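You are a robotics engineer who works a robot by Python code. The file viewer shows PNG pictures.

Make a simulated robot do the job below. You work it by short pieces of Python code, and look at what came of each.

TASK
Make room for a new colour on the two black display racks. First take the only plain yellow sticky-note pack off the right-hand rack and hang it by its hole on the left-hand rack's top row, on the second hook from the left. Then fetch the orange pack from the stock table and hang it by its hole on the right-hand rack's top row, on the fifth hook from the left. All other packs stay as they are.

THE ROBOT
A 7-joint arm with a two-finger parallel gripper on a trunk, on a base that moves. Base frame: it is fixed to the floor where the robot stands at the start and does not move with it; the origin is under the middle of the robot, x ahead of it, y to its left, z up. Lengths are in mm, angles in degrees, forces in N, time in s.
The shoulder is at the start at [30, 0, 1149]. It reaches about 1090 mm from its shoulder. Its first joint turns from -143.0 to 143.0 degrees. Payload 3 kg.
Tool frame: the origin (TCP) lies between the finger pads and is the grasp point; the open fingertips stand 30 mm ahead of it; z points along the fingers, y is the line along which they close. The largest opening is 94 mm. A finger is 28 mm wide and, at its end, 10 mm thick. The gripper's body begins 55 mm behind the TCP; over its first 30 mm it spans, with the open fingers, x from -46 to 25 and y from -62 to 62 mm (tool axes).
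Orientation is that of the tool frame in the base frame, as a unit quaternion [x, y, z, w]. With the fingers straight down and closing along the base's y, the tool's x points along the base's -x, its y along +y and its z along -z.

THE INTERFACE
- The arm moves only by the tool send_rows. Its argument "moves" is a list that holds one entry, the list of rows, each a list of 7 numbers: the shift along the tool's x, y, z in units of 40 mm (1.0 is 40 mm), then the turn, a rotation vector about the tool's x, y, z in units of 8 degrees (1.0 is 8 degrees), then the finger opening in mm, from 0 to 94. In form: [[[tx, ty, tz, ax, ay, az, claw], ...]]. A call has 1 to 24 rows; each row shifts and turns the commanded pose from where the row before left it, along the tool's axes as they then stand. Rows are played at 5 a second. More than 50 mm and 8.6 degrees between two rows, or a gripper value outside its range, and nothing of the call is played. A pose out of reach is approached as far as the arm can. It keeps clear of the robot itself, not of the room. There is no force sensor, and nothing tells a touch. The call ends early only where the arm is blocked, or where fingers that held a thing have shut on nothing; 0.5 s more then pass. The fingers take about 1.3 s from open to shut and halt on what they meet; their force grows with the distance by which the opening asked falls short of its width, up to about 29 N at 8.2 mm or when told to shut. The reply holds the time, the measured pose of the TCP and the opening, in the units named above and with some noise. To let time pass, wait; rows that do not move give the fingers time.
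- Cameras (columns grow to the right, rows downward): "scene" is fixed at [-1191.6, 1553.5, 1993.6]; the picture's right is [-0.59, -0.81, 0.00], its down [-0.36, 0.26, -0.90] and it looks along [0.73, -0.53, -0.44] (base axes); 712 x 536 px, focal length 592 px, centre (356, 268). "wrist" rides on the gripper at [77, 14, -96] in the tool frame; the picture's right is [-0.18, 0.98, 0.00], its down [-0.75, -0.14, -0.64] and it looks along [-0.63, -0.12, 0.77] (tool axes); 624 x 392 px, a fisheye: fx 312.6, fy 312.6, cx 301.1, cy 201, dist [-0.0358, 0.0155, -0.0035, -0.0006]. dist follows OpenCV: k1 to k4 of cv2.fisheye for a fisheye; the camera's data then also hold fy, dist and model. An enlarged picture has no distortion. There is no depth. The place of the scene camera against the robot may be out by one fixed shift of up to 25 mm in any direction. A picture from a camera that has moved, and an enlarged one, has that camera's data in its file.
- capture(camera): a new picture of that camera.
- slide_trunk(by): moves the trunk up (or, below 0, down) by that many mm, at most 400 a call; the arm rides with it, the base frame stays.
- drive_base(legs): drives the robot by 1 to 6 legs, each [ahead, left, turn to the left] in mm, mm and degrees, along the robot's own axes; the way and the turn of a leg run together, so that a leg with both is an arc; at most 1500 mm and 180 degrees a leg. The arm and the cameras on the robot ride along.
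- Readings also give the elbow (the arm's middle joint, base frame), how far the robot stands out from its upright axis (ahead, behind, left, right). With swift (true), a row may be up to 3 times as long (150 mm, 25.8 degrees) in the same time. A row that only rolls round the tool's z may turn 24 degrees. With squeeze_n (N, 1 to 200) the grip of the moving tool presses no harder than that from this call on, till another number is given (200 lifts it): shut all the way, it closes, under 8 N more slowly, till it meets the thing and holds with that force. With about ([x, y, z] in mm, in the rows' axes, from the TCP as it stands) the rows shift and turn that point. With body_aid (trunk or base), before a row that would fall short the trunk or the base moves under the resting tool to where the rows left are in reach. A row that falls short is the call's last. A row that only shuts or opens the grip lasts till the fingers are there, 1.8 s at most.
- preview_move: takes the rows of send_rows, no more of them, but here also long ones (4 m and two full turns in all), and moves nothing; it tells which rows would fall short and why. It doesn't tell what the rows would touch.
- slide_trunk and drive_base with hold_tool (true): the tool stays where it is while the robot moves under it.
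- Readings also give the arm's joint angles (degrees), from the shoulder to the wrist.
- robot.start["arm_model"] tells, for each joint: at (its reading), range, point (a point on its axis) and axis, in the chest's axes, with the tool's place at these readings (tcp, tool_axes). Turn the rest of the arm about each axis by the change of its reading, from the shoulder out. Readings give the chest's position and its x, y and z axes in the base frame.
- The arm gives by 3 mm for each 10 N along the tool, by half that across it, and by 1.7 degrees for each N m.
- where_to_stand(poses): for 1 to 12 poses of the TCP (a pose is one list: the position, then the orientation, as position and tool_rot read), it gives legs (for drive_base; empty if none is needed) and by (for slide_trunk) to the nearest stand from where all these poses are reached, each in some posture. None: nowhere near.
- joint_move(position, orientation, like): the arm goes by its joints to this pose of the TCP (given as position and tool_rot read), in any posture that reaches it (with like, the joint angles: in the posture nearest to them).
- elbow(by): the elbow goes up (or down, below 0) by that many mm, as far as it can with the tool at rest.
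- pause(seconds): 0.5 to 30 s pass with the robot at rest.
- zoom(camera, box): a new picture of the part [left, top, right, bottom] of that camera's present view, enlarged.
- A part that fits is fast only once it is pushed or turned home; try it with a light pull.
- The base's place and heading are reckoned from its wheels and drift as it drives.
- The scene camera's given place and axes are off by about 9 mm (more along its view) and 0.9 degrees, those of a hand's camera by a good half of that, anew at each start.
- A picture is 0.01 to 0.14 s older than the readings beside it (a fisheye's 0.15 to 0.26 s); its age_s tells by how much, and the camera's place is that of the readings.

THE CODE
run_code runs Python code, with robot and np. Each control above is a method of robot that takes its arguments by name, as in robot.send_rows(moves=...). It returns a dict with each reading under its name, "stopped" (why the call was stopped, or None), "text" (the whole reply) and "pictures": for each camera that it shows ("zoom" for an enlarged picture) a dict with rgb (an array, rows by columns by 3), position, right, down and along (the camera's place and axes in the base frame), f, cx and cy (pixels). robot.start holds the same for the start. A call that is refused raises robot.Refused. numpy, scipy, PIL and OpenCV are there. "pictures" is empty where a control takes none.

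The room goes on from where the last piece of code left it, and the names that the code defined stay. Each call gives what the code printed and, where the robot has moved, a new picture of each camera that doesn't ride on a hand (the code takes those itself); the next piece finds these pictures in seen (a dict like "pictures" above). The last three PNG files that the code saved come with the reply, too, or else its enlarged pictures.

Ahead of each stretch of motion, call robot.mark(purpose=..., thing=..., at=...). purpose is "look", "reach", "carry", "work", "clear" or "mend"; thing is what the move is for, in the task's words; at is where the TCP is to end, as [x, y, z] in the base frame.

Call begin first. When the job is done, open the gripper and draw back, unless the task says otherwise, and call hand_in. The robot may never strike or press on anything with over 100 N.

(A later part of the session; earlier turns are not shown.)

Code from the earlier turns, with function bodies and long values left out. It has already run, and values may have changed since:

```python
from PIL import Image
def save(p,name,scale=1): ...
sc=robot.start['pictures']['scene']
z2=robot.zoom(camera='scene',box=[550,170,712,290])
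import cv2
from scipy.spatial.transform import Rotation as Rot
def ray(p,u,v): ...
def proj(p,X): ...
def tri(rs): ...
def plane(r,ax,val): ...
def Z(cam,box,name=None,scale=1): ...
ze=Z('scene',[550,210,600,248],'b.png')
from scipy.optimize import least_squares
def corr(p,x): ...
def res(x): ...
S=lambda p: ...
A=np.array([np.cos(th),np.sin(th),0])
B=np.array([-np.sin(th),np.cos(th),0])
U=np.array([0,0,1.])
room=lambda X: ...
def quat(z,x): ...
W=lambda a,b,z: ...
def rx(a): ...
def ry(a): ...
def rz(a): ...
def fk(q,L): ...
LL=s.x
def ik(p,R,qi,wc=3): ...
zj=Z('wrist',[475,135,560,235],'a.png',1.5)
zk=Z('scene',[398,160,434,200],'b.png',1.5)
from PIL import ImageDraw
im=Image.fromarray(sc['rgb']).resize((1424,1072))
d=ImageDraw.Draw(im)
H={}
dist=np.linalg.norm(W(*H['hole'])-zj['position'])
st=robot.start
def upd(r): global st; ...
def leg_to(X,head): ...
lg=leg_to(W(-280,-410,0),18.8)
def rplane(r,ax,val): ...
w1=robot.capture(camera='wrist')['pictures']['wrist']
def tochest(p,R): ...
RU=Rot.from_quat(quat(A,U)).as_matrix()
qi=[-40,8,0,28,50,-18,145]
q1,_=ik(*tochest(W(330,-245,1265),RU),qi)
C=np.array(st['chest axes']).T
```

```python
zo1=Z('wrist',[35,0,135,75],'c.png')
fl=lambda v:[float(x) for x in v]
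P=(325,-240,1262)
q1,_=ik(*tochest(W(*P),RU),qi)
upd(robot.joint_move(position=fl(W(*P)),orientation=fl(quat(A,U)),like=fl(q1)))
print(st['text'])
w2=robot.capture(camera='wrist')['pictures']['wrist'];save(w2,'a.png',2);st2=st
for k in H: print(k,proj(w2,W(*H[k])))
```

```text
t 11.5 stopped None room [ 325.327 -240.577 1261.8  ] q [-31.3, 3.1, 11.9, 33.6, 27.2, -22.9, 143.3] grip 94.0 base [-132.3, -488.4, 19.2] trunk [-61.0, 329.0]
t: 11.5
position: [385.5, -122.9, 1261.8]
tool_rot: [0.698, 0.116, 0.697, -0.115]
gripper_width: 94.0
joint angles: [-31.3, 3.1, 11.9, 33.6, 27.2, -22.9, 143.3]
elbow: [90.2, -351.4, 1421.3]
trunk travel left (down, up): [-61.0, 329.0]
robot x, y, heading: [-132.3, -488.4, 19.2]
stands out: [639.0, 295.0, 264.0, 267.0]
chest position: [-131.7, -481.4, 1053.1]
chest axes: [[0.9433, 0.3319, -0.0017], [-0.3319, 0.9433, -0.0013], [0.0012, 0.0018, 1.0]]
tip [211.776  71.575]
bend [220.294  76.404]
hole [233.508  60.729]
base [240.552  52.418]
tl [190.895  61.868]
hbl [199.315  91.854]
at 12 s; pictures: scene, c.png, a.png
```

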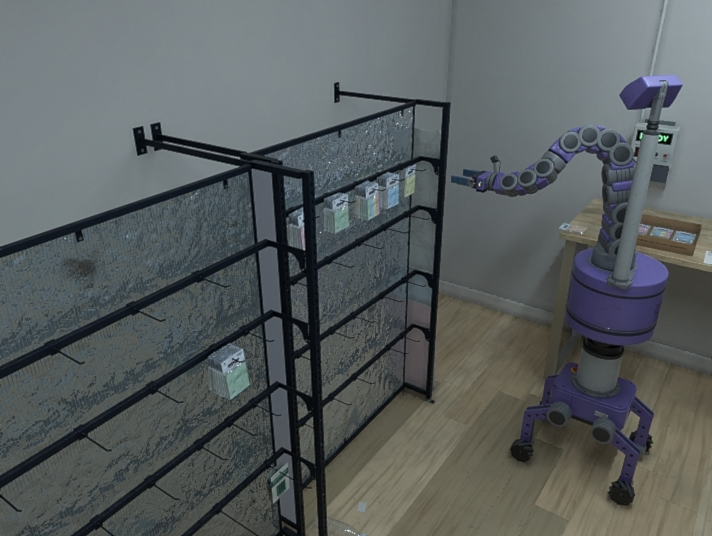

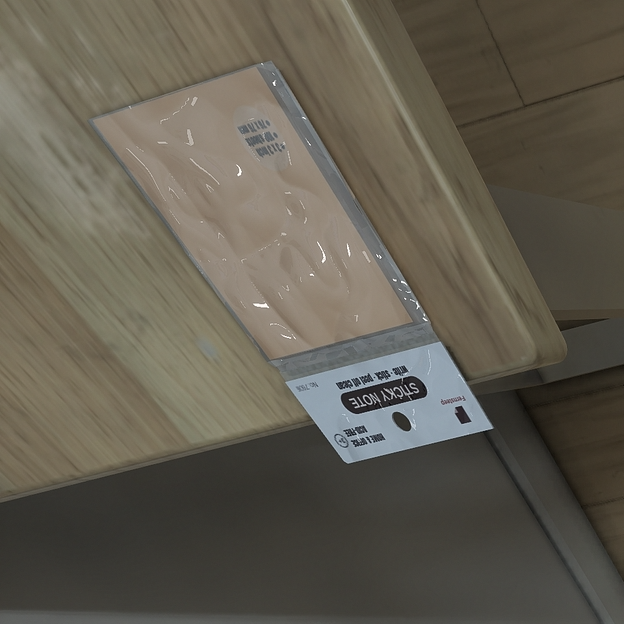

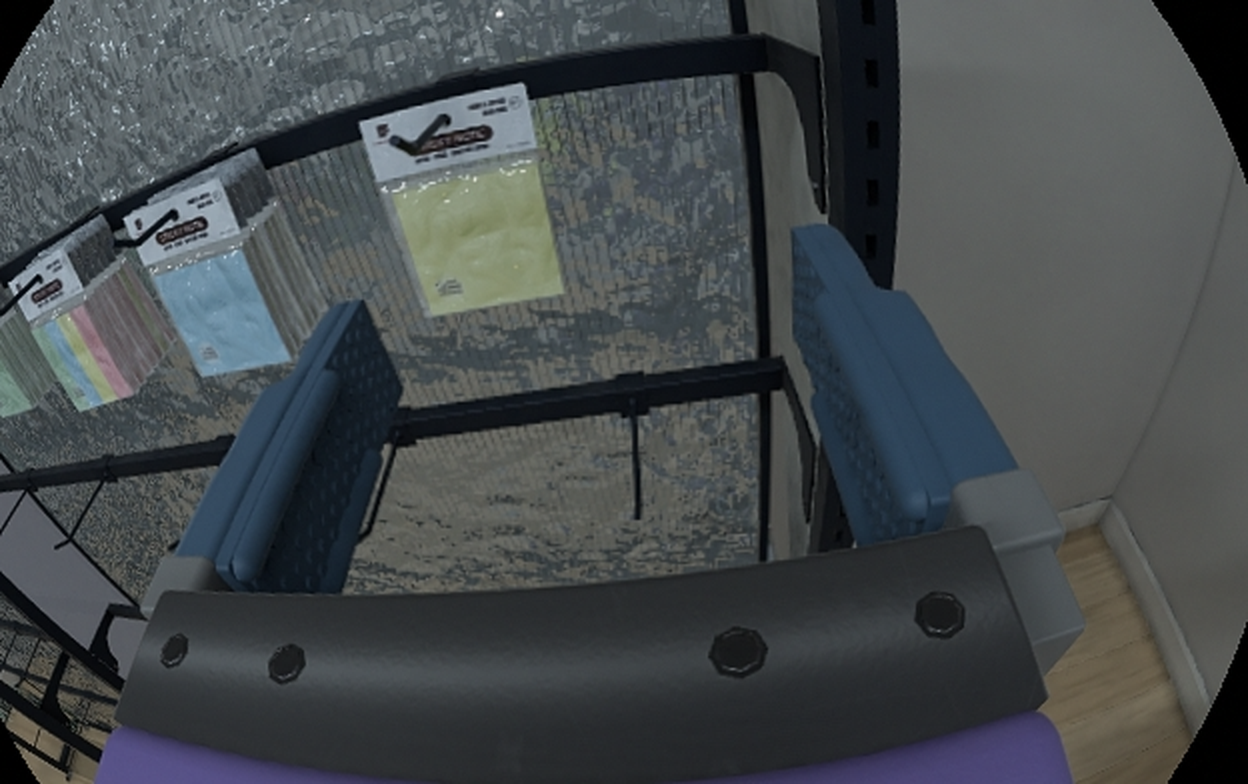

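```python
def rect(p,center_dir,f=1500,size=(900,900),along=None,up=None,gain=1.0):
    along=A if along is None else along;up=U if up is None else up
    right=np.cross(along,up);down=-up
    c=np.array(center_dir,float);cx=size[0]/2-f*(c@right)/(c@along);cy=size[1]/2-f*(c@down)/(c@along)
    u,v=np.meshgrid(np.arange(size[0]),np.arange(size[1]))
    D=((u-cx)/f)[...,None]*right+((v-cy)/f)[...,None]*down+along
    x=D@p['right'];y=D@p['down'];z=D@p['along']
    if p.get('model')=='fisheye':
        r=np.hypot(x,y);t=np.arctan2(r,z);k=p['dist'];rd=t*(1+k[0]*t**2+k[1]*t**4+k[2]*t**6+k[3]*t**8)
        mx=p['cx']+p['f']*rd*x/r;my=p['cy']+p['f']*rd*y/r
    else: mx=p['cx']+p['f']*x/z;my=p['cy']+p['f']*y/z
    im=cv2.remap(np.asarray(p['rgb']),mx.astype('f4'),my.astype('f4'),cv2.INTER_CUBIC)
    if gain!=1: im=(255*(im/255.)**(1/gain)).astype('u1')
    return dict(rgb=im,position=p['position'],right=right,down=down,along=along,f=f,cx=cx,cy=cy)
y2=Z('wrist',[170,30,295,165])
y2h=Z('wrist',[176,25,272,100])
r2=rect(y2,W(531,-163,1232)-y2['position'],f=2000,gain=1.4);save(r2,'a.png')
r2w=rect(w2,W(531,-163,1170)-y2['position'],f=600,size=(1300,800),gain=1.6);save(r2w,'b.png')
zs2=Z('scene',[395,145,505,205],'c.png',1.5)
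```

```text
at 12 s; pictures: a.png, b.png, c.png
```

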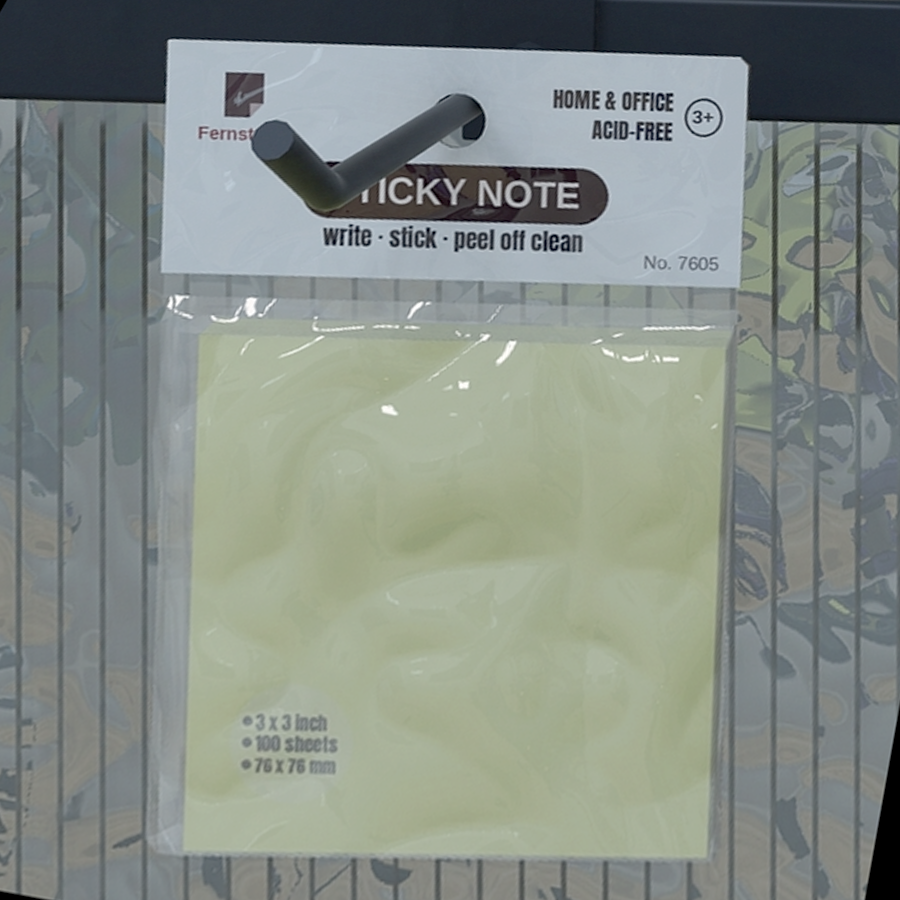

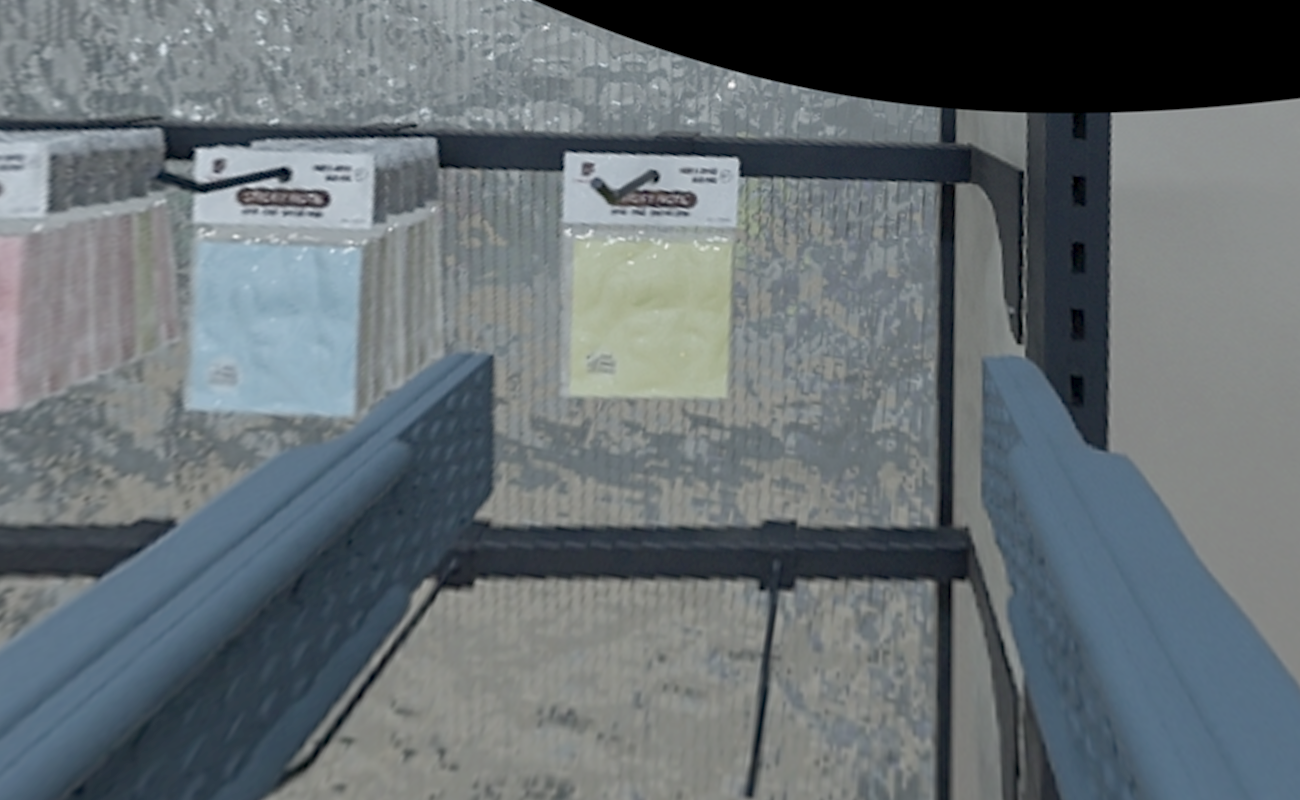

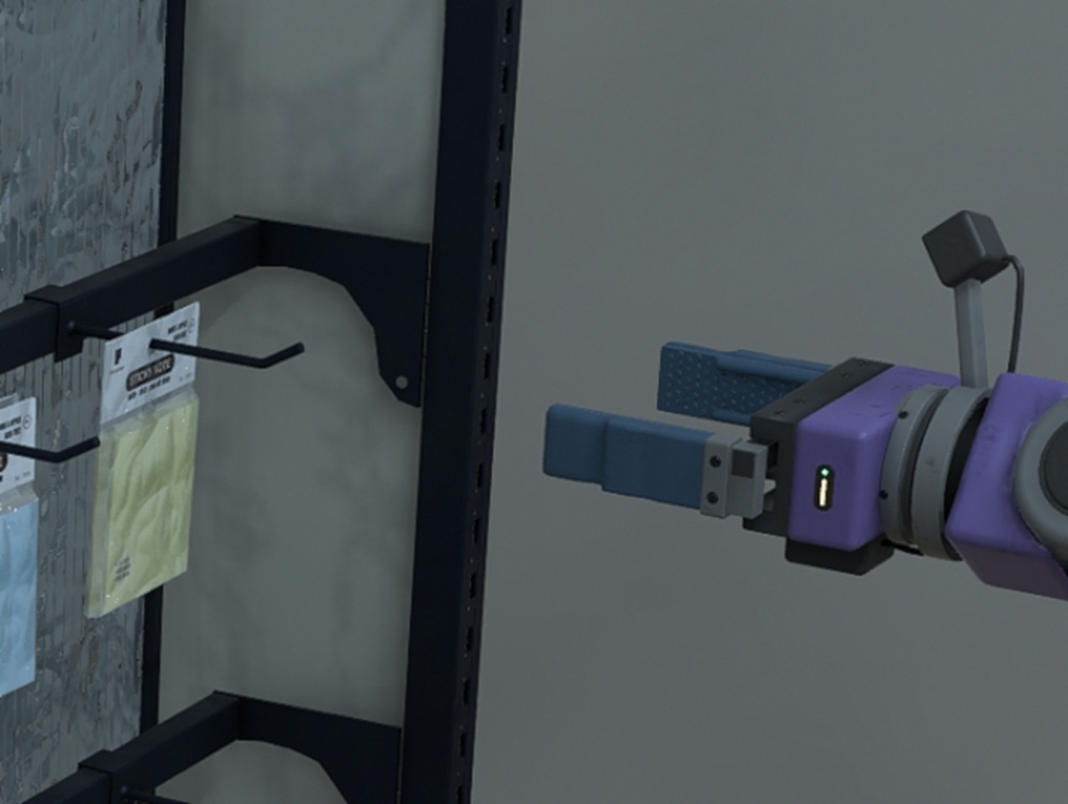

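```python
print({k:v for k,v in y2.items() if k!='rgb'})
M=np.array([y2['right'],y2['down'],y2['along']]);print(M@M.T)
fL=Z('wrist',[140,135,225,220],'a.png',1.5)
fR=Z('wrist',[370,100,455,185],'b.png',1.5)
big=Z('wrist',[150,10,450,290],'c.png',1.5)
tiles2=[Z('wrist',b) for b in ([260,5,390,130],[270,120,400,250],[190,150,320,280],[360,0,460,130],[110,30,230,150])]
for p in (fL,fR,big): print(p['f'],p['cx'],p['cy'])
```

```text
{'position': array([ 299. , -167.2, 1339. ]), 'right': array([ 0.317, -0.931, -0.183]), 'down': array([-0.655, -0.076, -0.752]), 'along': array([ 0.686,  0.358, -0.633]), 'f': 1130.9, 'cx': 612.2, 'cy': 754.7, 'age_s': 0.186}
[[ 1.  0.  0.]
 [ 0.  1. -0.]
 [ 0. -0.  1.]]
1867.3 1089.3 472.0
1828.1 -411.0 699.4
500.0 314.6 430.0
at 12 s; pictures: a.png, b.png, c.png
```

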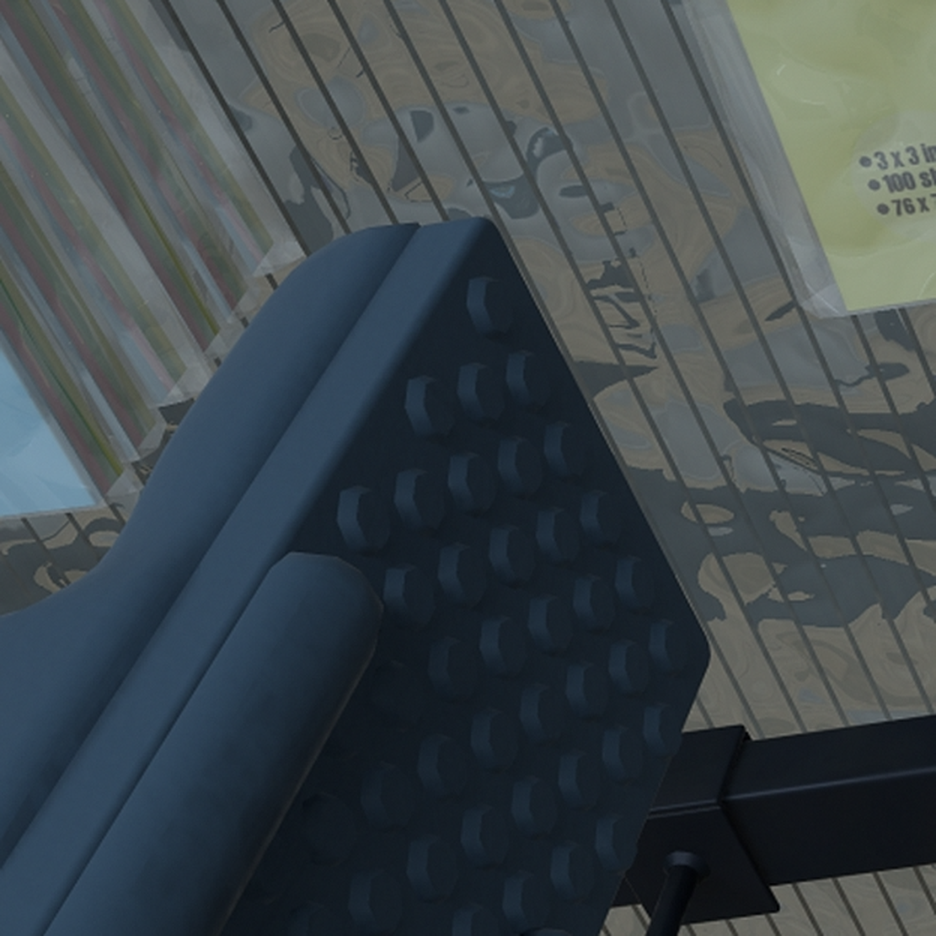

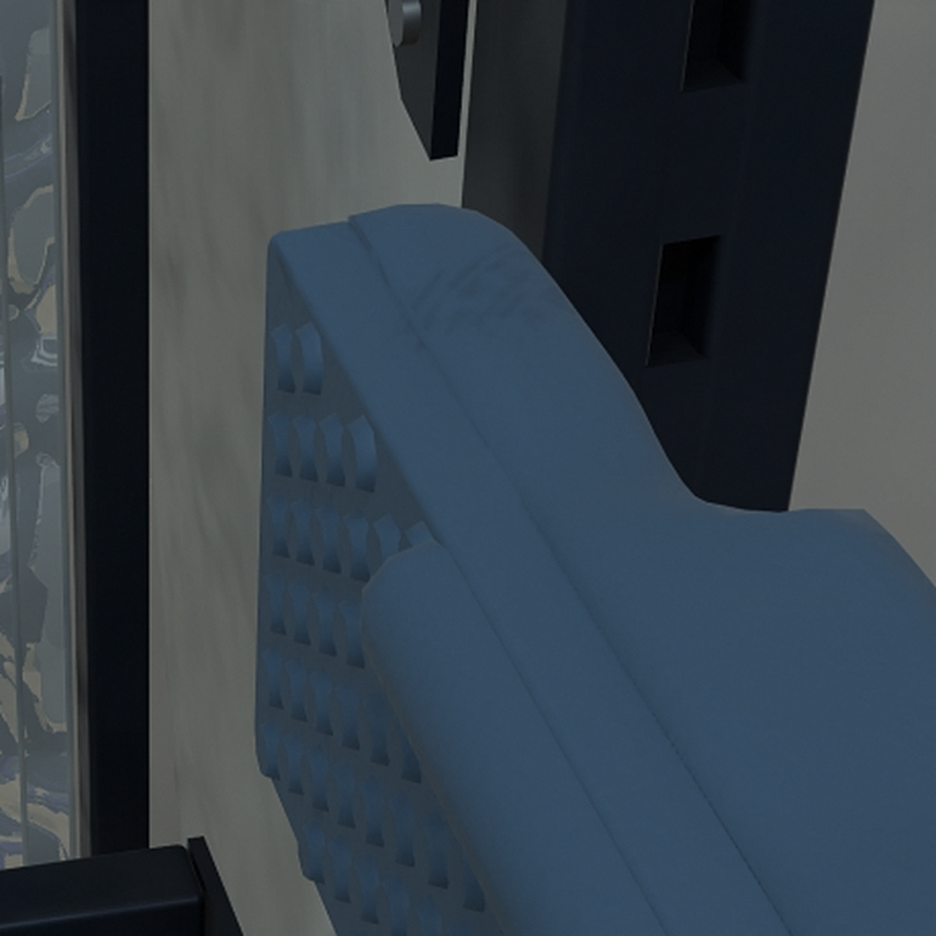

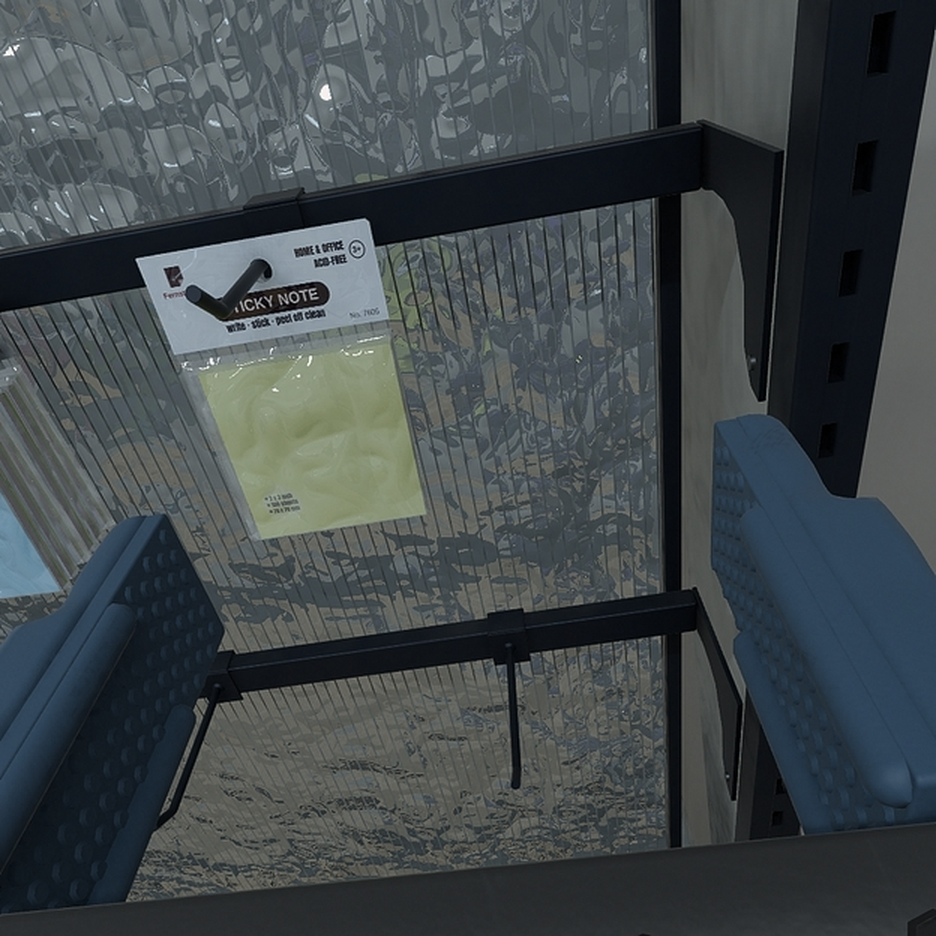

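```python
def px(p,u,v,s=1.5): return ray(p,(u+.5)/s-.5,(v+.5)/s-.5)
Rt2=Rot.from_quat(st2['tool_rot']).as_matrix();pt2=np.array(st2['position'])
Mc=np.array([y2['right'],y2['down'],y2['along']]).T
print('cam in tool',Rt2.T@(y2['position']-pt2),'\n',(Rt2.T@Mc).T)
def segs(p,minl=50):
    g=cv2.cvtColor(np.asarray(p['rgb']),cv2.COLOR_RGB2GRAY);g=(255*(g/255.)**0.6).astype('u1')
    L=cv2.createLineSegmentDetector().detect(g)[0].reshape(-1,4);out=[]
    for l in L:
        n_=np.hypot(l[2]-l[0],l[3]-l[1])
        if n_>minl:
            d1=ray(p,l[0],l[1])[1];d2=ray(p,l[2],l[3])[1];n=np.cross(d1,d2);out.append((n/np.linalg.norm(n),n_,l))
    return out
def vp(sg,d0,tol=4):
    d=d0
    for t in (tol,2,1,0.5,0.3):
        N=np.array([n*w for n,w,l in sg if abs(n@d)<np.radians(t)])
        d=np.linalg.svd(N)[2][-1];d=d*np.sign(d@d0)
    return d,len(N)
sg=sum([segs(p) for p in tiles2+[big]],[])
v,n=vp(sg,U);print('vertical',room(v),n)
def ln(p,a,b,s=1.5):
    n=np.cross(px(p,*a,s)[1],px(p,*b,s)[1]);return n/np.linalg.norm(n)
for n,w_,l in segs(big,60):
    if abs(n@B)<0.08:
        d=np.cross(n,v);d/=np.linalg.norm(d);d*=np.sign(d@B);print(l*1.5,room(n),room(d))
obs=[(fL,(490,218),(14,-47,30)),(fL,(711,660),(-14,-47,30)),(fR,(268,236),(14,47,30)),(fR,(256,765),(-14,47,30))]
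for p,a,X in obs:
    d=Rt2.T@px(p,*a)[1];print(d/d[2])
n1=ln(fL,(488,222),(290,552));n2=ln(fR,(272,243),(437,540));d=np.cross(n1,n2);print('finger dir',Rt2.T@d/np.linalg.norm(d))
n1=ln(fL,(419,224),(0,866));n2=ln(fR,(350,219),(792,935));d=np.cross(n1,n2);print('finger dir',Rt2.T@d/np.linalg.norm(d))
```

```text
cam in tool [ 77.027  14.142 -96.288] 
 [[-0.184  0.983  0.001]
 [-0.753 -0.14  -0.643]
 [-0.632 -0.119  0.766]]
vertical [-0.007 -0.004  1.   ] 275
[362.938 217.277 136.151 257.15 ] [ 0.16  -0.031  0.987] [0.165 0.986 0.005]
[323.598 303.75  222.117 321.152] [ 0.24  -0.025  0.97 ] [0.089 0.996 0.004]
[655.445 196.694 464.474 230.159] [ 0.19  -0.028  0.981] [0.125 0.992 0.004]
[143.191 286.401   0.779 311.278] [ 0.19  -0.029  0.981] [0.127 0.992 0.004]
[662.984 634.068 529.777 652.223] [ 0.653 -0.003  0.757] [0.001 1.    0.004]
[490.629 657.62  242.648 691.613] [ 0.653 -0.002  0.757] [-0.001  1.     0.004]
[525.839 611.492 664.459 591.829] [-0.611  0.004 -0.791] [0.002 1.    0.004]
[236.858 653.021 484.631 617.42 ] [-0.611  0.002 -0.792] [-0.001  1.     0.004]
[255.733 539.62  422.936 513.609] [-0.488  0.008 -0.873] [0.01  1.    0.004]
[317.71  882.997 452.726 870.039] [-0.832  0.01  -0.555] [0.009 1.    0.004]
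[454.554 869.589 548.68  860.253] [-0.832  0.007 -0.555] [0.005 1.    0.004]
[122.791 900.723   0.808 912.746] [ 0.831 -0.007  0.557] [0.006 1.    0.004]
[521.232 157.867 613.3   141.119] [-0.13   0.03  -0.991] [0.189 0.982 0.005]
[340.255 195.621 437.942 177.904] [-0.135  0.03  -0.99 ] [0.182 0.983 0.005]
[524.24  628.439 692.795 604.566] [-0.628  0.002 -0.778] [-0.002  1.     0.004]
[334.675 655.227 486.662 633.511] [-0.628  0.    -0.778] [-0.004  1.     0.004]
[229.633 669.929 332.814 655.32 ] [-0.628  0.002 -0.778] [-0.002  1.     0.004]
[674.2   603.769 544.807 622.393] [0.625 0.    0.78 ] [-0.005  1.     0.004]
[432.107 637.88  332.913 652.255] [0.624 0.001 0.781] [-0.006  1.     0.004]
[-0.484 -0.564  1.   ]
[-0.719 -0.567  1.   ]
[-0.489  0.251  1.   ]
[-0.735  0.25   1.   ]
finger dir [-0.014 -0.007 -1.   ]
finger dir [-0.008 -0.01  -1.   ]
at 12 s; pictures: none, as the robot has not moved
```

```python
Rtc=Rt2.T@Mc
u_,_,vt=np.linalg.svd(Rtc);Rtc=u_@vt
def Cc(p,x=None):
    x=xc if x is None else x
    q=dict(p);M=np.array([p['right'],p['down'],p['along']]).T;Rt=M@Rtc.T
    M2=Rt@Rot.from_rotvec(np.radians(x[:3])).as_matrix()@Rtc
    q['right'],q['down'],q['along']=M2.T;q['position']=np.array(p['position'])+Rt@x[3:6];return q
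cam0=np.array([77.2,14.3,-96.1])
def Tc(p,x=None):
    q=dict(p);q['right'],q['down'],q['along']=Rtc.T;q['position']=cam0;return Cc(q,x)
def toolpose(p):
    M=np.array([p['right'],p['down'],p['along']]).T;Rt=M@Rtc.T;return np.array(p['position'])-Rt@cam0,Rt
v2=v.copy()
def res_f(x,gap=95):
    r=list(x[:3]/0.5)+list(x[3:6]/8)
    for p,a,X in obs:
        X=np.array(X,float);X[1]*=gap/94
        r+=list((proj(Tc(p,x),X)-((np.array(a)+.5)/1.5-.5))/6)
    for p,a,b in [(fL,(488,222),(290,552)),(fR,(272,243),(437,540)),(fL,(419,224),(0,866)),(fR,(350,219),(792,935))]:
        r.append(ln(Tc(p,x),a,b)[2]/0.005)
    Rt=toolpose(y2)[1];vv=Rt@Rot.from_rotvec(np.radians(x[:3])).as_matrix()@Rt.T@v2
    r+=list(vv[:2]/0.002)
    return r
s=least_squares(res_f,np.zeros(6));xc=s.x;print(xc,s.fun)
def unrect(r,p,u,v):
    o,d=ray(r,u,v);return proj(p,o+d*100)
f2={k:unrect(r2,y2,*a) for k,a in dict(tl=(167,39),tr=(749,57),hbl=(161,272),hbr=(740,288),ptl=(199,333),ptr=(726,345),pbl=(183,849),pbr=(708,857),tip=(272,141),bend=(332,191),hole=(462,121),plus=(703,118),dot=(246,743)).items()}
def pnp(p,fe,model,x0):
    def f(x):
        R=Rot.from_rotvec(np.radians(x[3:])).as_matrix()
        return np.concatenate([proj(p,W(*(x[:3]+R@np.array(model[k]))))-fe[k] for k in model if k in fe])
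    s=least_squares(f,x0);return s.x,np.abs(s.fun).max()
pad=dict(ptl=(0,38,38),ptr=(0,-38,38),pbl=(0,38,-38),pbr=(0,-38,-38))
x,e=pnp(Cc(y2),f2,pad,np.array([525,-165,1210,0,0,0.]));print(x,e)
for k in f2: print(k,rplane(ray(Cc(y2),*f2[k]),0,x[0]+5))
for k,a in dict(tip=(734,188),bend=(654,222),tl=(329,179)).items():
    X,e=tri([ray(Cc(y2),*f2[k]),px(S(zk),*a)]);print(k,room(X),e)
for X,a in [((14,47,30),(663,344)),((-14,47,30),(658,409))]:
    Xw=pt2+Rt2@np.array(X);print(room(Xw),rplane(px(S(zs2),*a),1,room(Xw)[1]))
```

```text
[ 0.432 -0.416 -0.222 -5.73   4.789 10.462] [ 0.865 -0.833 -0.444 -0.716  0.599  1.308 -0.362  0.001  0.623  0.687  0.041  0.263 -0.206 -0.973 -1.185  0.485  0.199  0.381  0.153  0.242]
[ 530.577 -169.71  1205.614    2.01    -0.872    2.969] 0.307604356254501
tl [ 535.577 -125.049 1286.303]
tr [ 535.577 -211.675 1284.059]
hbl [ 535.577 -124.176 1251.595]
hbr [ 535.577 -210.433 1249.72 ]
ptl [ 535.577 -129.855 1242.535]
ptr [ 535.577 -208.375 1241.226]
pbl [ 535.577 -127.522 1165.429]
pbr [ 535.577 -205.899 1164.864]
tip [ 535.577 -140.72  1271.202]
bend [ 535.577 -149.673 1263.807]
hole [ 535.577 -169.022 1274.328]
plus [ 535.577 -204.866 1274.963]
dot [ 535.577 -136.928 1181.361]
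tip [ 459.183 -171.669 1288.286] [1.0632082515822785, 1.063208251582078]
bend [ 476.802 -171.711 1278.469] [0.8611487454750043, 0.8611487454746495]
tl [ 527.14  -129.262 1288.891] [1.2634983309004932, 1.263498330900306]
[ 355.353 -287.558 1275.806] [ 351.87  -287.558 1280.157]
[ 355.308 -287.59  1247.806] [ 351.816 -287.59  1252.129]
at 12 s; pictures: none, as the robot has not moved
```

```python
cmd=[W(325,-240,1262),RU.copy()]
def mkrows(poses,grip):
    p,R=cmd;rows=[]
    gs=grip if hasattr(grip,'__len__') else [grip]*len(poses)
    for (p2,R2),g in zip(poses,gs):
        rows.append(fl(np.r_[R.T@(p2-p)/40,np.degrees(Rot.from_matrix(R.T@R2).as_rotvec())/8,g]));p,R=p2,R2
    return rows
def line(p0,R0,p1,R1,n,ease=True):
    rv=Rot.from_matrix(R0.T@R1).as_rotvec();out=[]
    for i in range(1,n+1):
        t=i/n
        if ease: t=0.5*t+0.5*t*t*(3-2*t)
        out.append((p0+(p1-p0)*t,R0@Rot.from_rotvec(rv*t).as_matrix()))
    return out
def play(poses,grip,**kw):
    r=robot.send_rows(moves=[mkrows(poses,grip)],**kw);cmd[0],cmd[1]=poses[-1];upd(r)
    Rm=Rot.from_quat(r['tool_rot']).as_matrix()
    print('  err',room(np.array(r['position'])-cmd[0]),room(np.degrees(Rot.from_matrix(Rm@cmd[1].T).as_rotvec())))
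    return r
def go(P,R=None,n=6,grip=94,**kw):
    return play(line(cmd[0],cmd[1],W(*P),cmd[1] if R is None else R,n),grip,**kw)
r=go((440,-169.5,1228),n=6)
print(r['text'])
w3=robot.capture(camera='wrist')['pictures']['wrist'];save(w3,'b.png',2);st3=st
y3=Z('wrist',[165,0,375,235])
r3=rect(Cc(y3),W(531,-169,1230)-Cc(y3)['position'],f=1150,gain=1.4);save(r3,'a.png')
for i in range(4):
    p=robot.capture(camera='wrist')['pictures']['wrist'];print(room(toolpose(p)[0]),p['along'])
```

```text
t 13.3 stopped None room [ 438.548 -169.576 1229.7  ] q [-38.5, 10.5, 11.8, 25.5, 29.0, -19.6, 141.9] grip 94.0 base [-132.2, -488.4, 19.2] trunk [-61.0, 329.0]
  err [-1.452 -0.076  1.7  ] [0.013 0.08  0.085]
t: 13.3
position: [469.8, -19.2, 1229.7]
tool_rot: [0.698, 0.116, 0.697, -0.116]
gripper_width: 94.0
joint angles: [-38.5, 10.5, 11.8, 25.5, 29.0, -19.6, 141.9]
elbow: [144.2, -246.8, 1370.4]
joints allow a turn about the tool's z of: [50.0, -340.0]
trunk travel left (down, up): [-61.0, 329.0]
robot x, y, heading: [-132.2, -488.4, 19.2]
stands out: [753.0, 295.0, 308.0, 267.0]
chest position: [-130.0, -480.4, 1053.6]
chest axes: [[0.9433, 0.3319, -0.0023], [-0.3319, 0.9433, -0.002], [0.0015, 0.0027, 1.0]]
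[ 438.672 -168.458 1228.243] [ 0.687  0.36  -0.631]
[ 438.672 -168.458 1228.243] [ 0.687  0.36  -0.631]
[ 438.672 -168.458 1228.243] [ 0.687  0.36  -0.631]
[ 438.672 -168.458 1228.243] [ 0.687  0.36  -0.631]
at 13 s; pictures: scene, b.png, a.png
```

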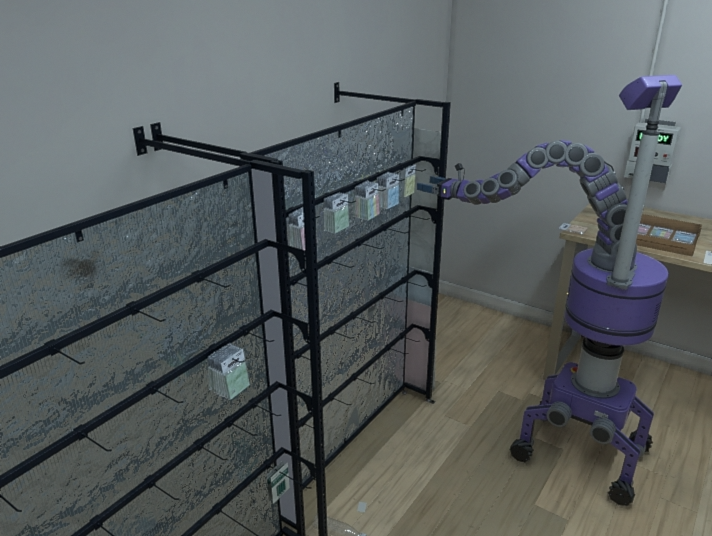

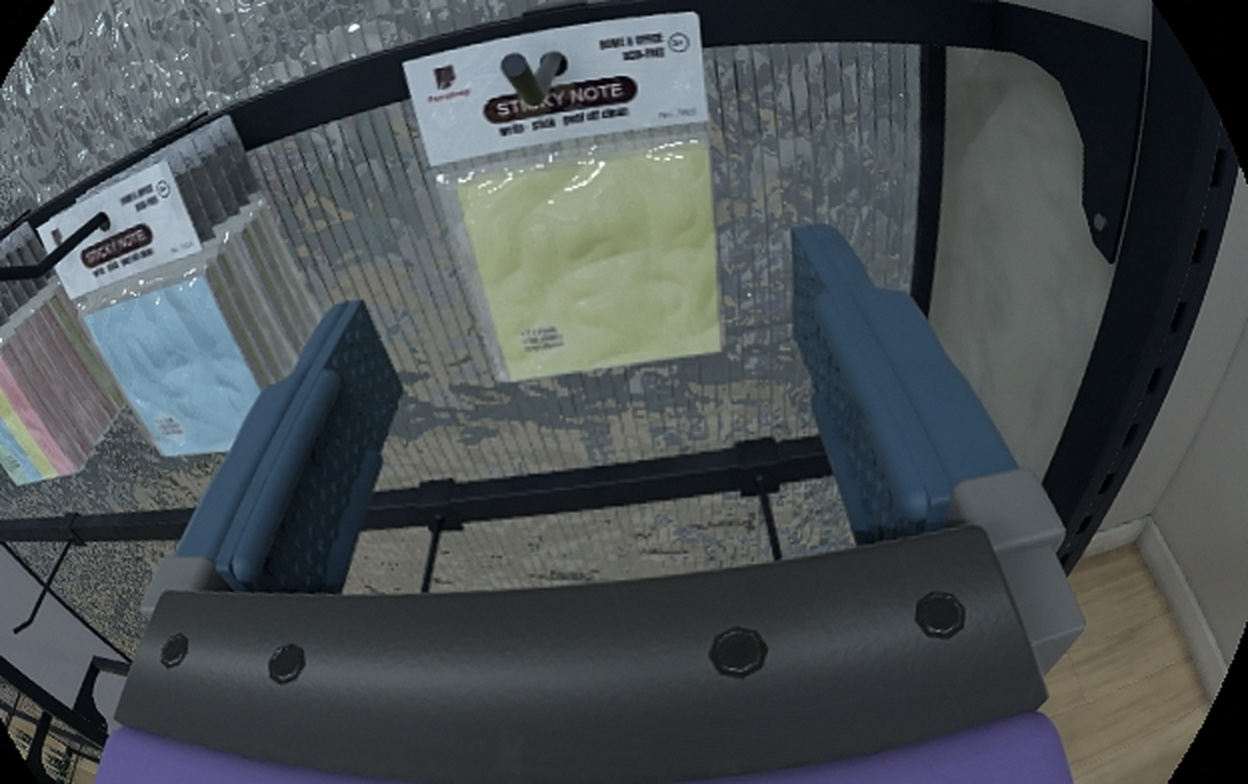

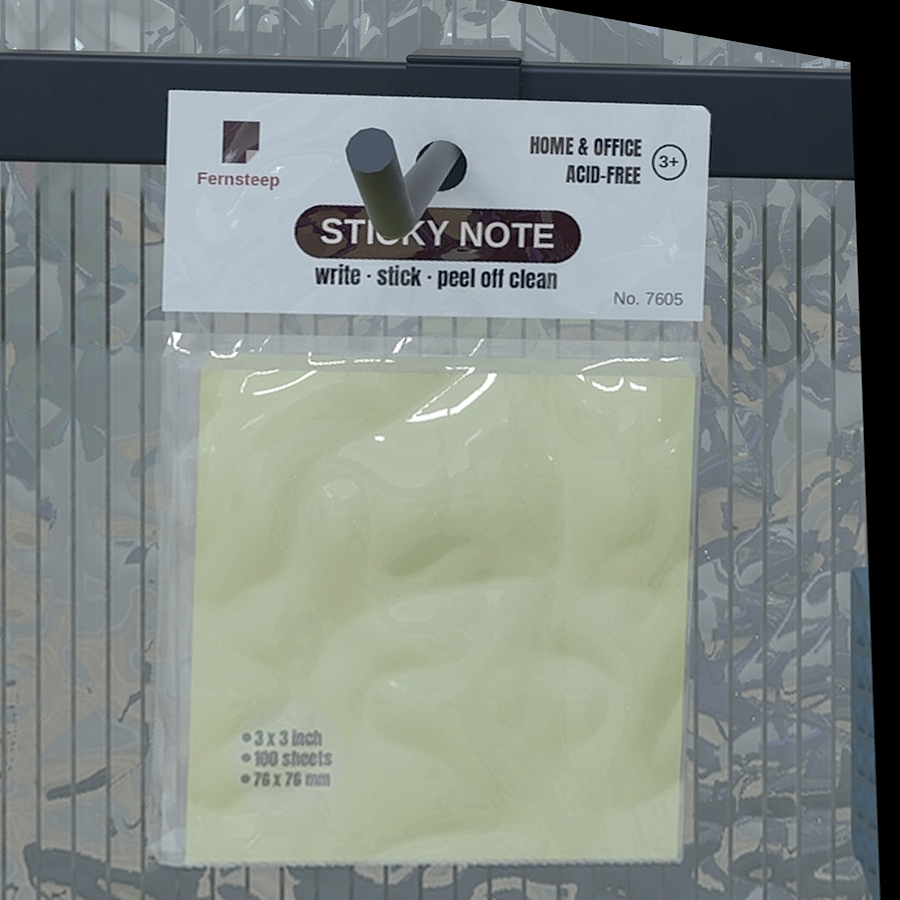

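```python
f3={k:unrect(r3,Cc(y3),*a) for k,a in dict(tl=(168,90),tr=(711,106),hbl=(163,311),hbr=(702,321),ptl=(201,368),ptr=(695,376),pbl=(186,862),pbr=(680,860),tip=(370,151),bend=(394,219),hole=(441.5,166),plus=(669,162),dot=(246,758)).items()}
x,e=pnp(Cc(y3),f3,pad,np.array([525,-165,1210,0,0,0.]));print(x,e)
Y={}
for k in f3:
    X,e=tri([ray(Cc(y2),*f2[k]),ray(Cc(y3),*f3[k])]);Y[k]=rplane(ray(Cc(y3),*f3[k]),0,room(X)[0]);print(k,room(X),round(e[0],2),Y[k])
for a in [(416,166),(467,166),(441,140),(441,191),(160,480),(700,480)]: print(rplane(ray(r3,*a),0,Y['hole'][0]))
for a in [(346,151),(394,151)]: print(rplane(ray(r3,*a),0,Y['tip'][0]))
print(room(toolpose(y2)[0]),room(pt2))
zs3=Z('scene',[395,155,465,207],'c.png',1.5)
```

```text
[ 530.764 -167.935 1204.28     1.795   -0.539    2.664] 0.2802515060374162
tl [ 547.756 -119.507 1284.383] 0.02 [ 547.756 -119.496 1284.396]
tr [ 542.331 -210.674 1282.56 ] 0.38 [ 542.331 -210.775 1282.188]
hbl [ 546.77  -119.022 1247.873] 0.61 [ 546.77  -118.999 1247.24 ]
hbr [ 542.417 -209.283 1247.28 ] 0.49 [ 542.417 -209.303 1246.771]
ptl [ 540.255 -127.637 1240.414] 0.66 [ 540.255 -127.493 1239.724]
ptr [ 538.722 -207.764 1239.587] 0.63 [ 538.722 -207.75  1238.923]
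pbl [ 528.983 -129.612 1168.504] 0.89 [ 528.983 -128.819 1167.749]
pbr [ 535.735 -205.399 1163.926] 0.84 [ 535.735 -205.043 1163.003]
tip [ 469.955 -167.144 1284.631] 0.35 [ 469.955 -167.252 1284.302]
bend [ 490.454 -166.471 1273.936] 0.46 [ 490.454 -166.549 1273.479]
hole [ 545.785 -165.963 1272.053] 0.25 [ 545.785 -166.027 1271.811]
plus [ 541.932 -203.754 1273.367] 0.34 [ 541.932 -203.827 1273.026]
dot [ 531.459 -137.937 1182.784] 0.82 [ 531.459 -137.3   1182.028]
[ 545.785 -161.754 1271.814]
[ 545.785 -170.303 1271.814]
[ 545.785 -165.945 1276.172]
[ 545.785 -165.945 1267.623]
[ 545.785 -118.844 1219.182]
[ 545.785 -209.357 1219.182]
[ 469.955 -164.813 1284.304]
[ 469.955 -169.693 1284.304]
[ 325.139 -240.422 1261.629] [ 325.327 -240.577 1261.8  ]
at 13 s; pictures: c.png
```

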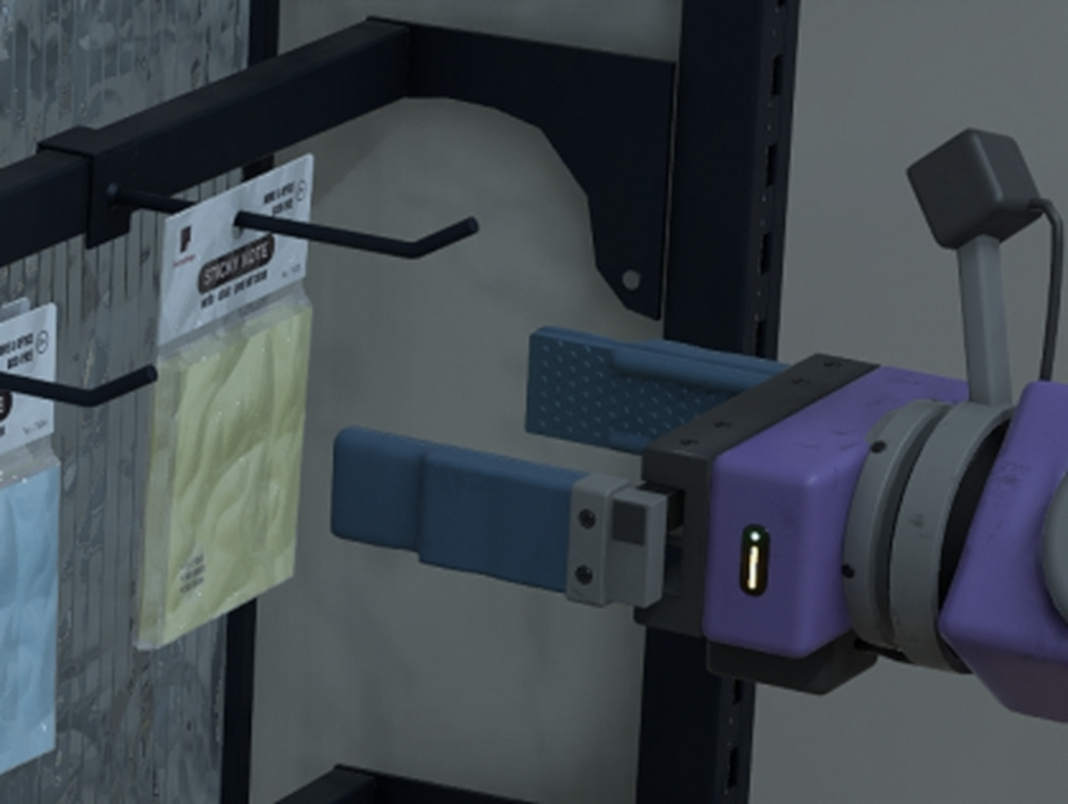

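```python
robot.mark(purpose='reach',thing='plain yellow sticky-note pack',at=fl(W(519.5,-168.4,1226.3)))
r=go((519.5,-168.4,1226.3),n=6)
def hand(name='a.png',box=[110,0,430,330],f=800,c=(-0.42,-0.18,1),gain=1.4):
    p=Z('wrist',box);t=Tc(p)
    r=rect(t,np.array(c,float),f=f,along=np.array([0,0,1.]),up=np.array([1.,0,0]),gain=gain);save(r,name)
    print('cam-derived tool',room(toolpose(p)[0]));return p,r
y4,r4=hand()
zs4=Z('scene',[395,155,465,207],'c.png',1.5)
```

```text
t 14.9 stopped None room [ 519.219 -169.679 1226.   ] q [-38.5, 14.5, 12.5, 19.4, 29.3, -14.9, 139.3] grip 94.0 base [-132.3, -488.3, 19.2] trunk [-61.0, 329.0]
  err [-0.281 -1.279 -0.3  ] [-0.067  0.093  0.005]
cam-derived tool [ 518.968 -169.794 1224.404]
at 15 s; pictures: scene, a.png, c.png
```

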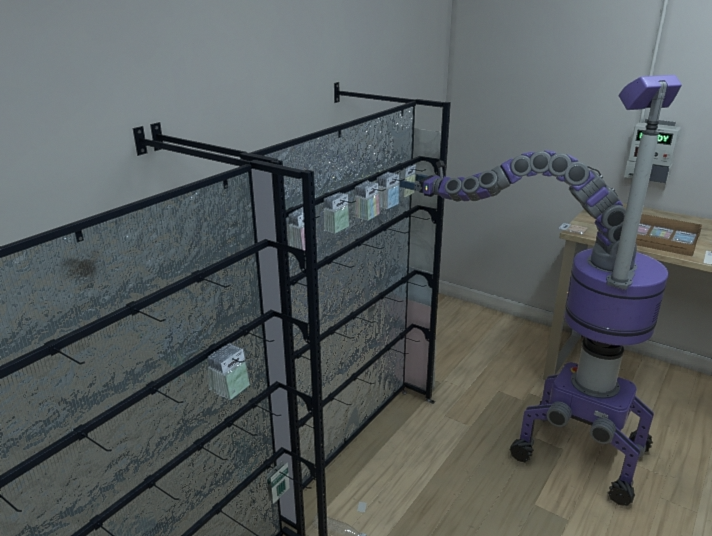

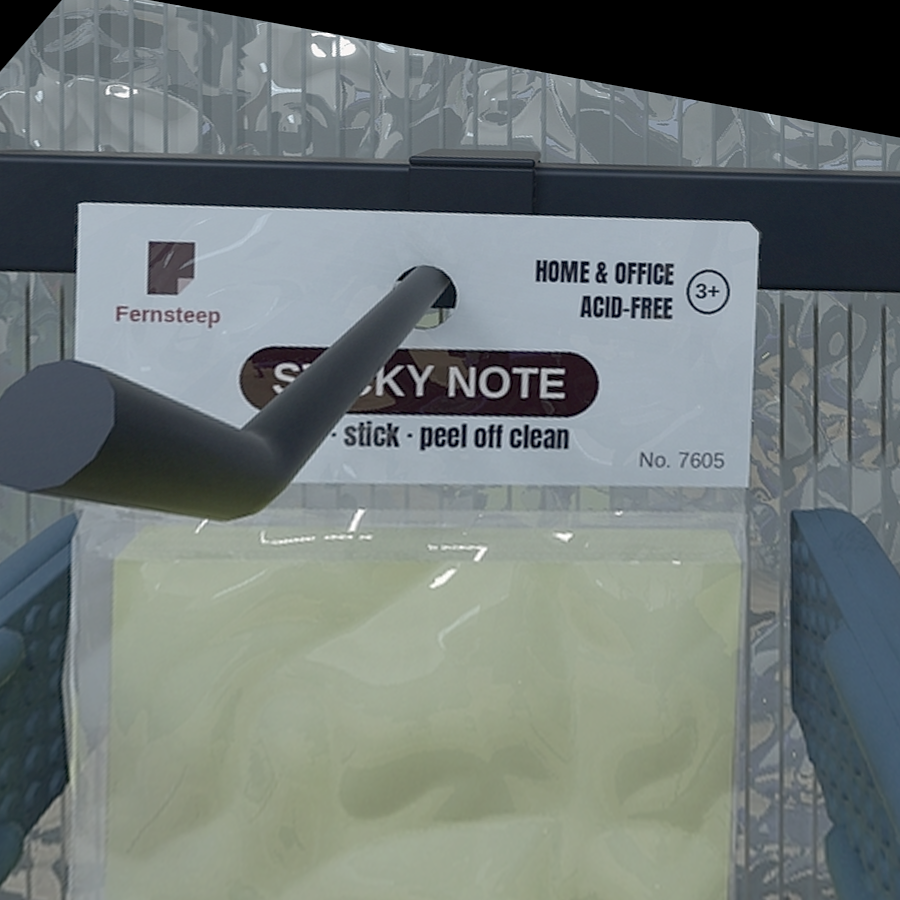

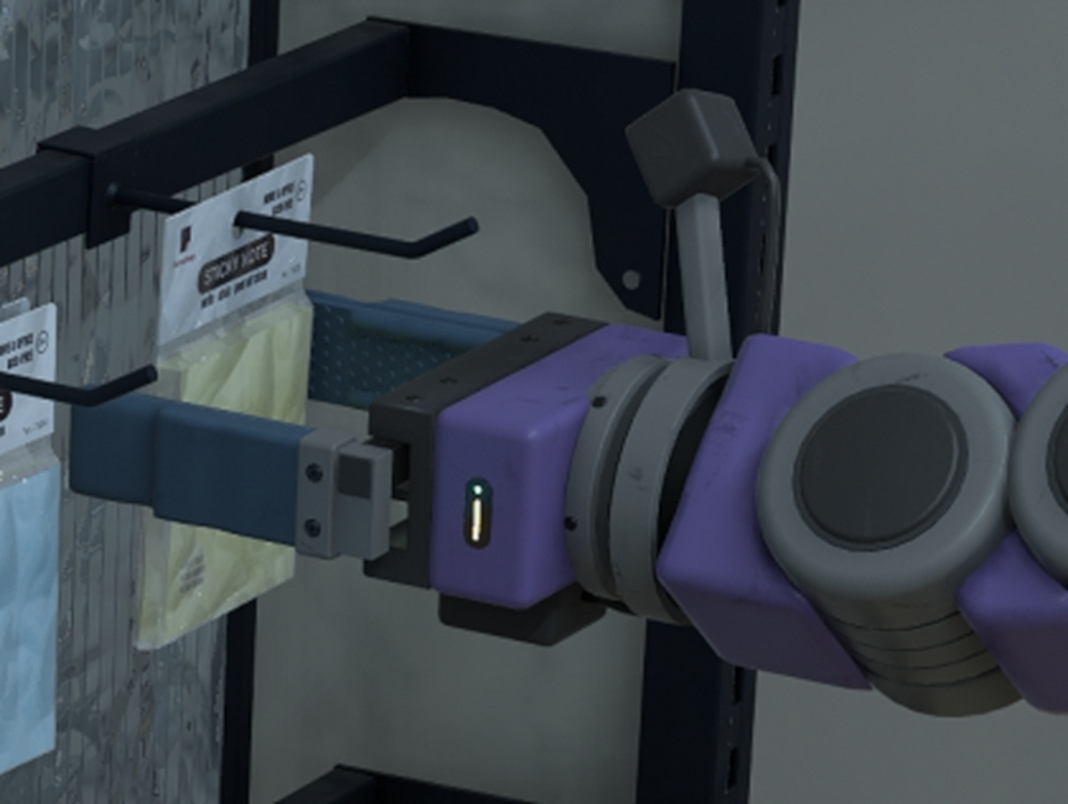

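```python
cz=r4['position'][2];print(r4['position'])
dpad=800*76/(739-113);print('pad front z',cz+dpad)
zh_=cz+dpad+4.5
for k,a in dict(tl=(78,202),tr=(760,222),hbr=(749,486),hole=(425,297),ptl=(113,560),ptr=(739,562),plus=(708,292),holeR=(457,297),wire=(427,284)).items():
    print(k,plane(ray(r4,*a),2,zh_ if k[:2]!='pt' else cz+dpad))
print('tip',plane(ray(r4,52,425),2,zh_-70.5),'bend',plane(ray(r4,236,475),2,zh_-53))
print('pad back', plane(ray(r4,145,527),0,plane(ray(r4,113,560),2,cz+dpad)[0]))
```

```text
[ 71.47   19.089 -85.638]
pad front z 11.486326163652109
tl [ 60.292 -46.459  15.986]
tr [57.751 40.176 15.986]
hbr [24.215 38.779 15.986]
hole [48.224 -2.379 15.986]
ptl [ 17.323 -39.307  11.486]
ptr [17.081 36.693 11.486]
plus [48.859 33.57  15.986]
holeR [48.224  1.686 15.986]
wire [49.875 -2.125 15.986]
tip [ 59.371  -1.998 -54.514] bend [ 49.529  -2.671 -37.014]
pad back [ 17.323 -39.778  19.247]
at 15 s; pictures: none, as the robot has not moved
```

```python
p=W(519.5,-166.6,1226.3)
r=play([(p,RU),(p,RU)],[94,0],squeeze_n=16)
y5,r5=hand()
zs5=Z('scene',[395,155,465,207],'c.png',1.5)
```

```text
t 16.0 stopped None room [ 520.274 -167.82  1226.5  ] q [-38.7, 14.6, 12.5, 19.3, 29.4, -14.9, 139.3] grip 83.1 base [-132.3, -488.4, 19.2] trunk [-61.0, 329.0]
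  err [ 0.774 -1.22   0.2  ] [-0.067  0.093  0.165]
cam-derived tool [ 518.753 -166.657 1225.554]
at 16 s; pictures: scene, a.png, c.png
```

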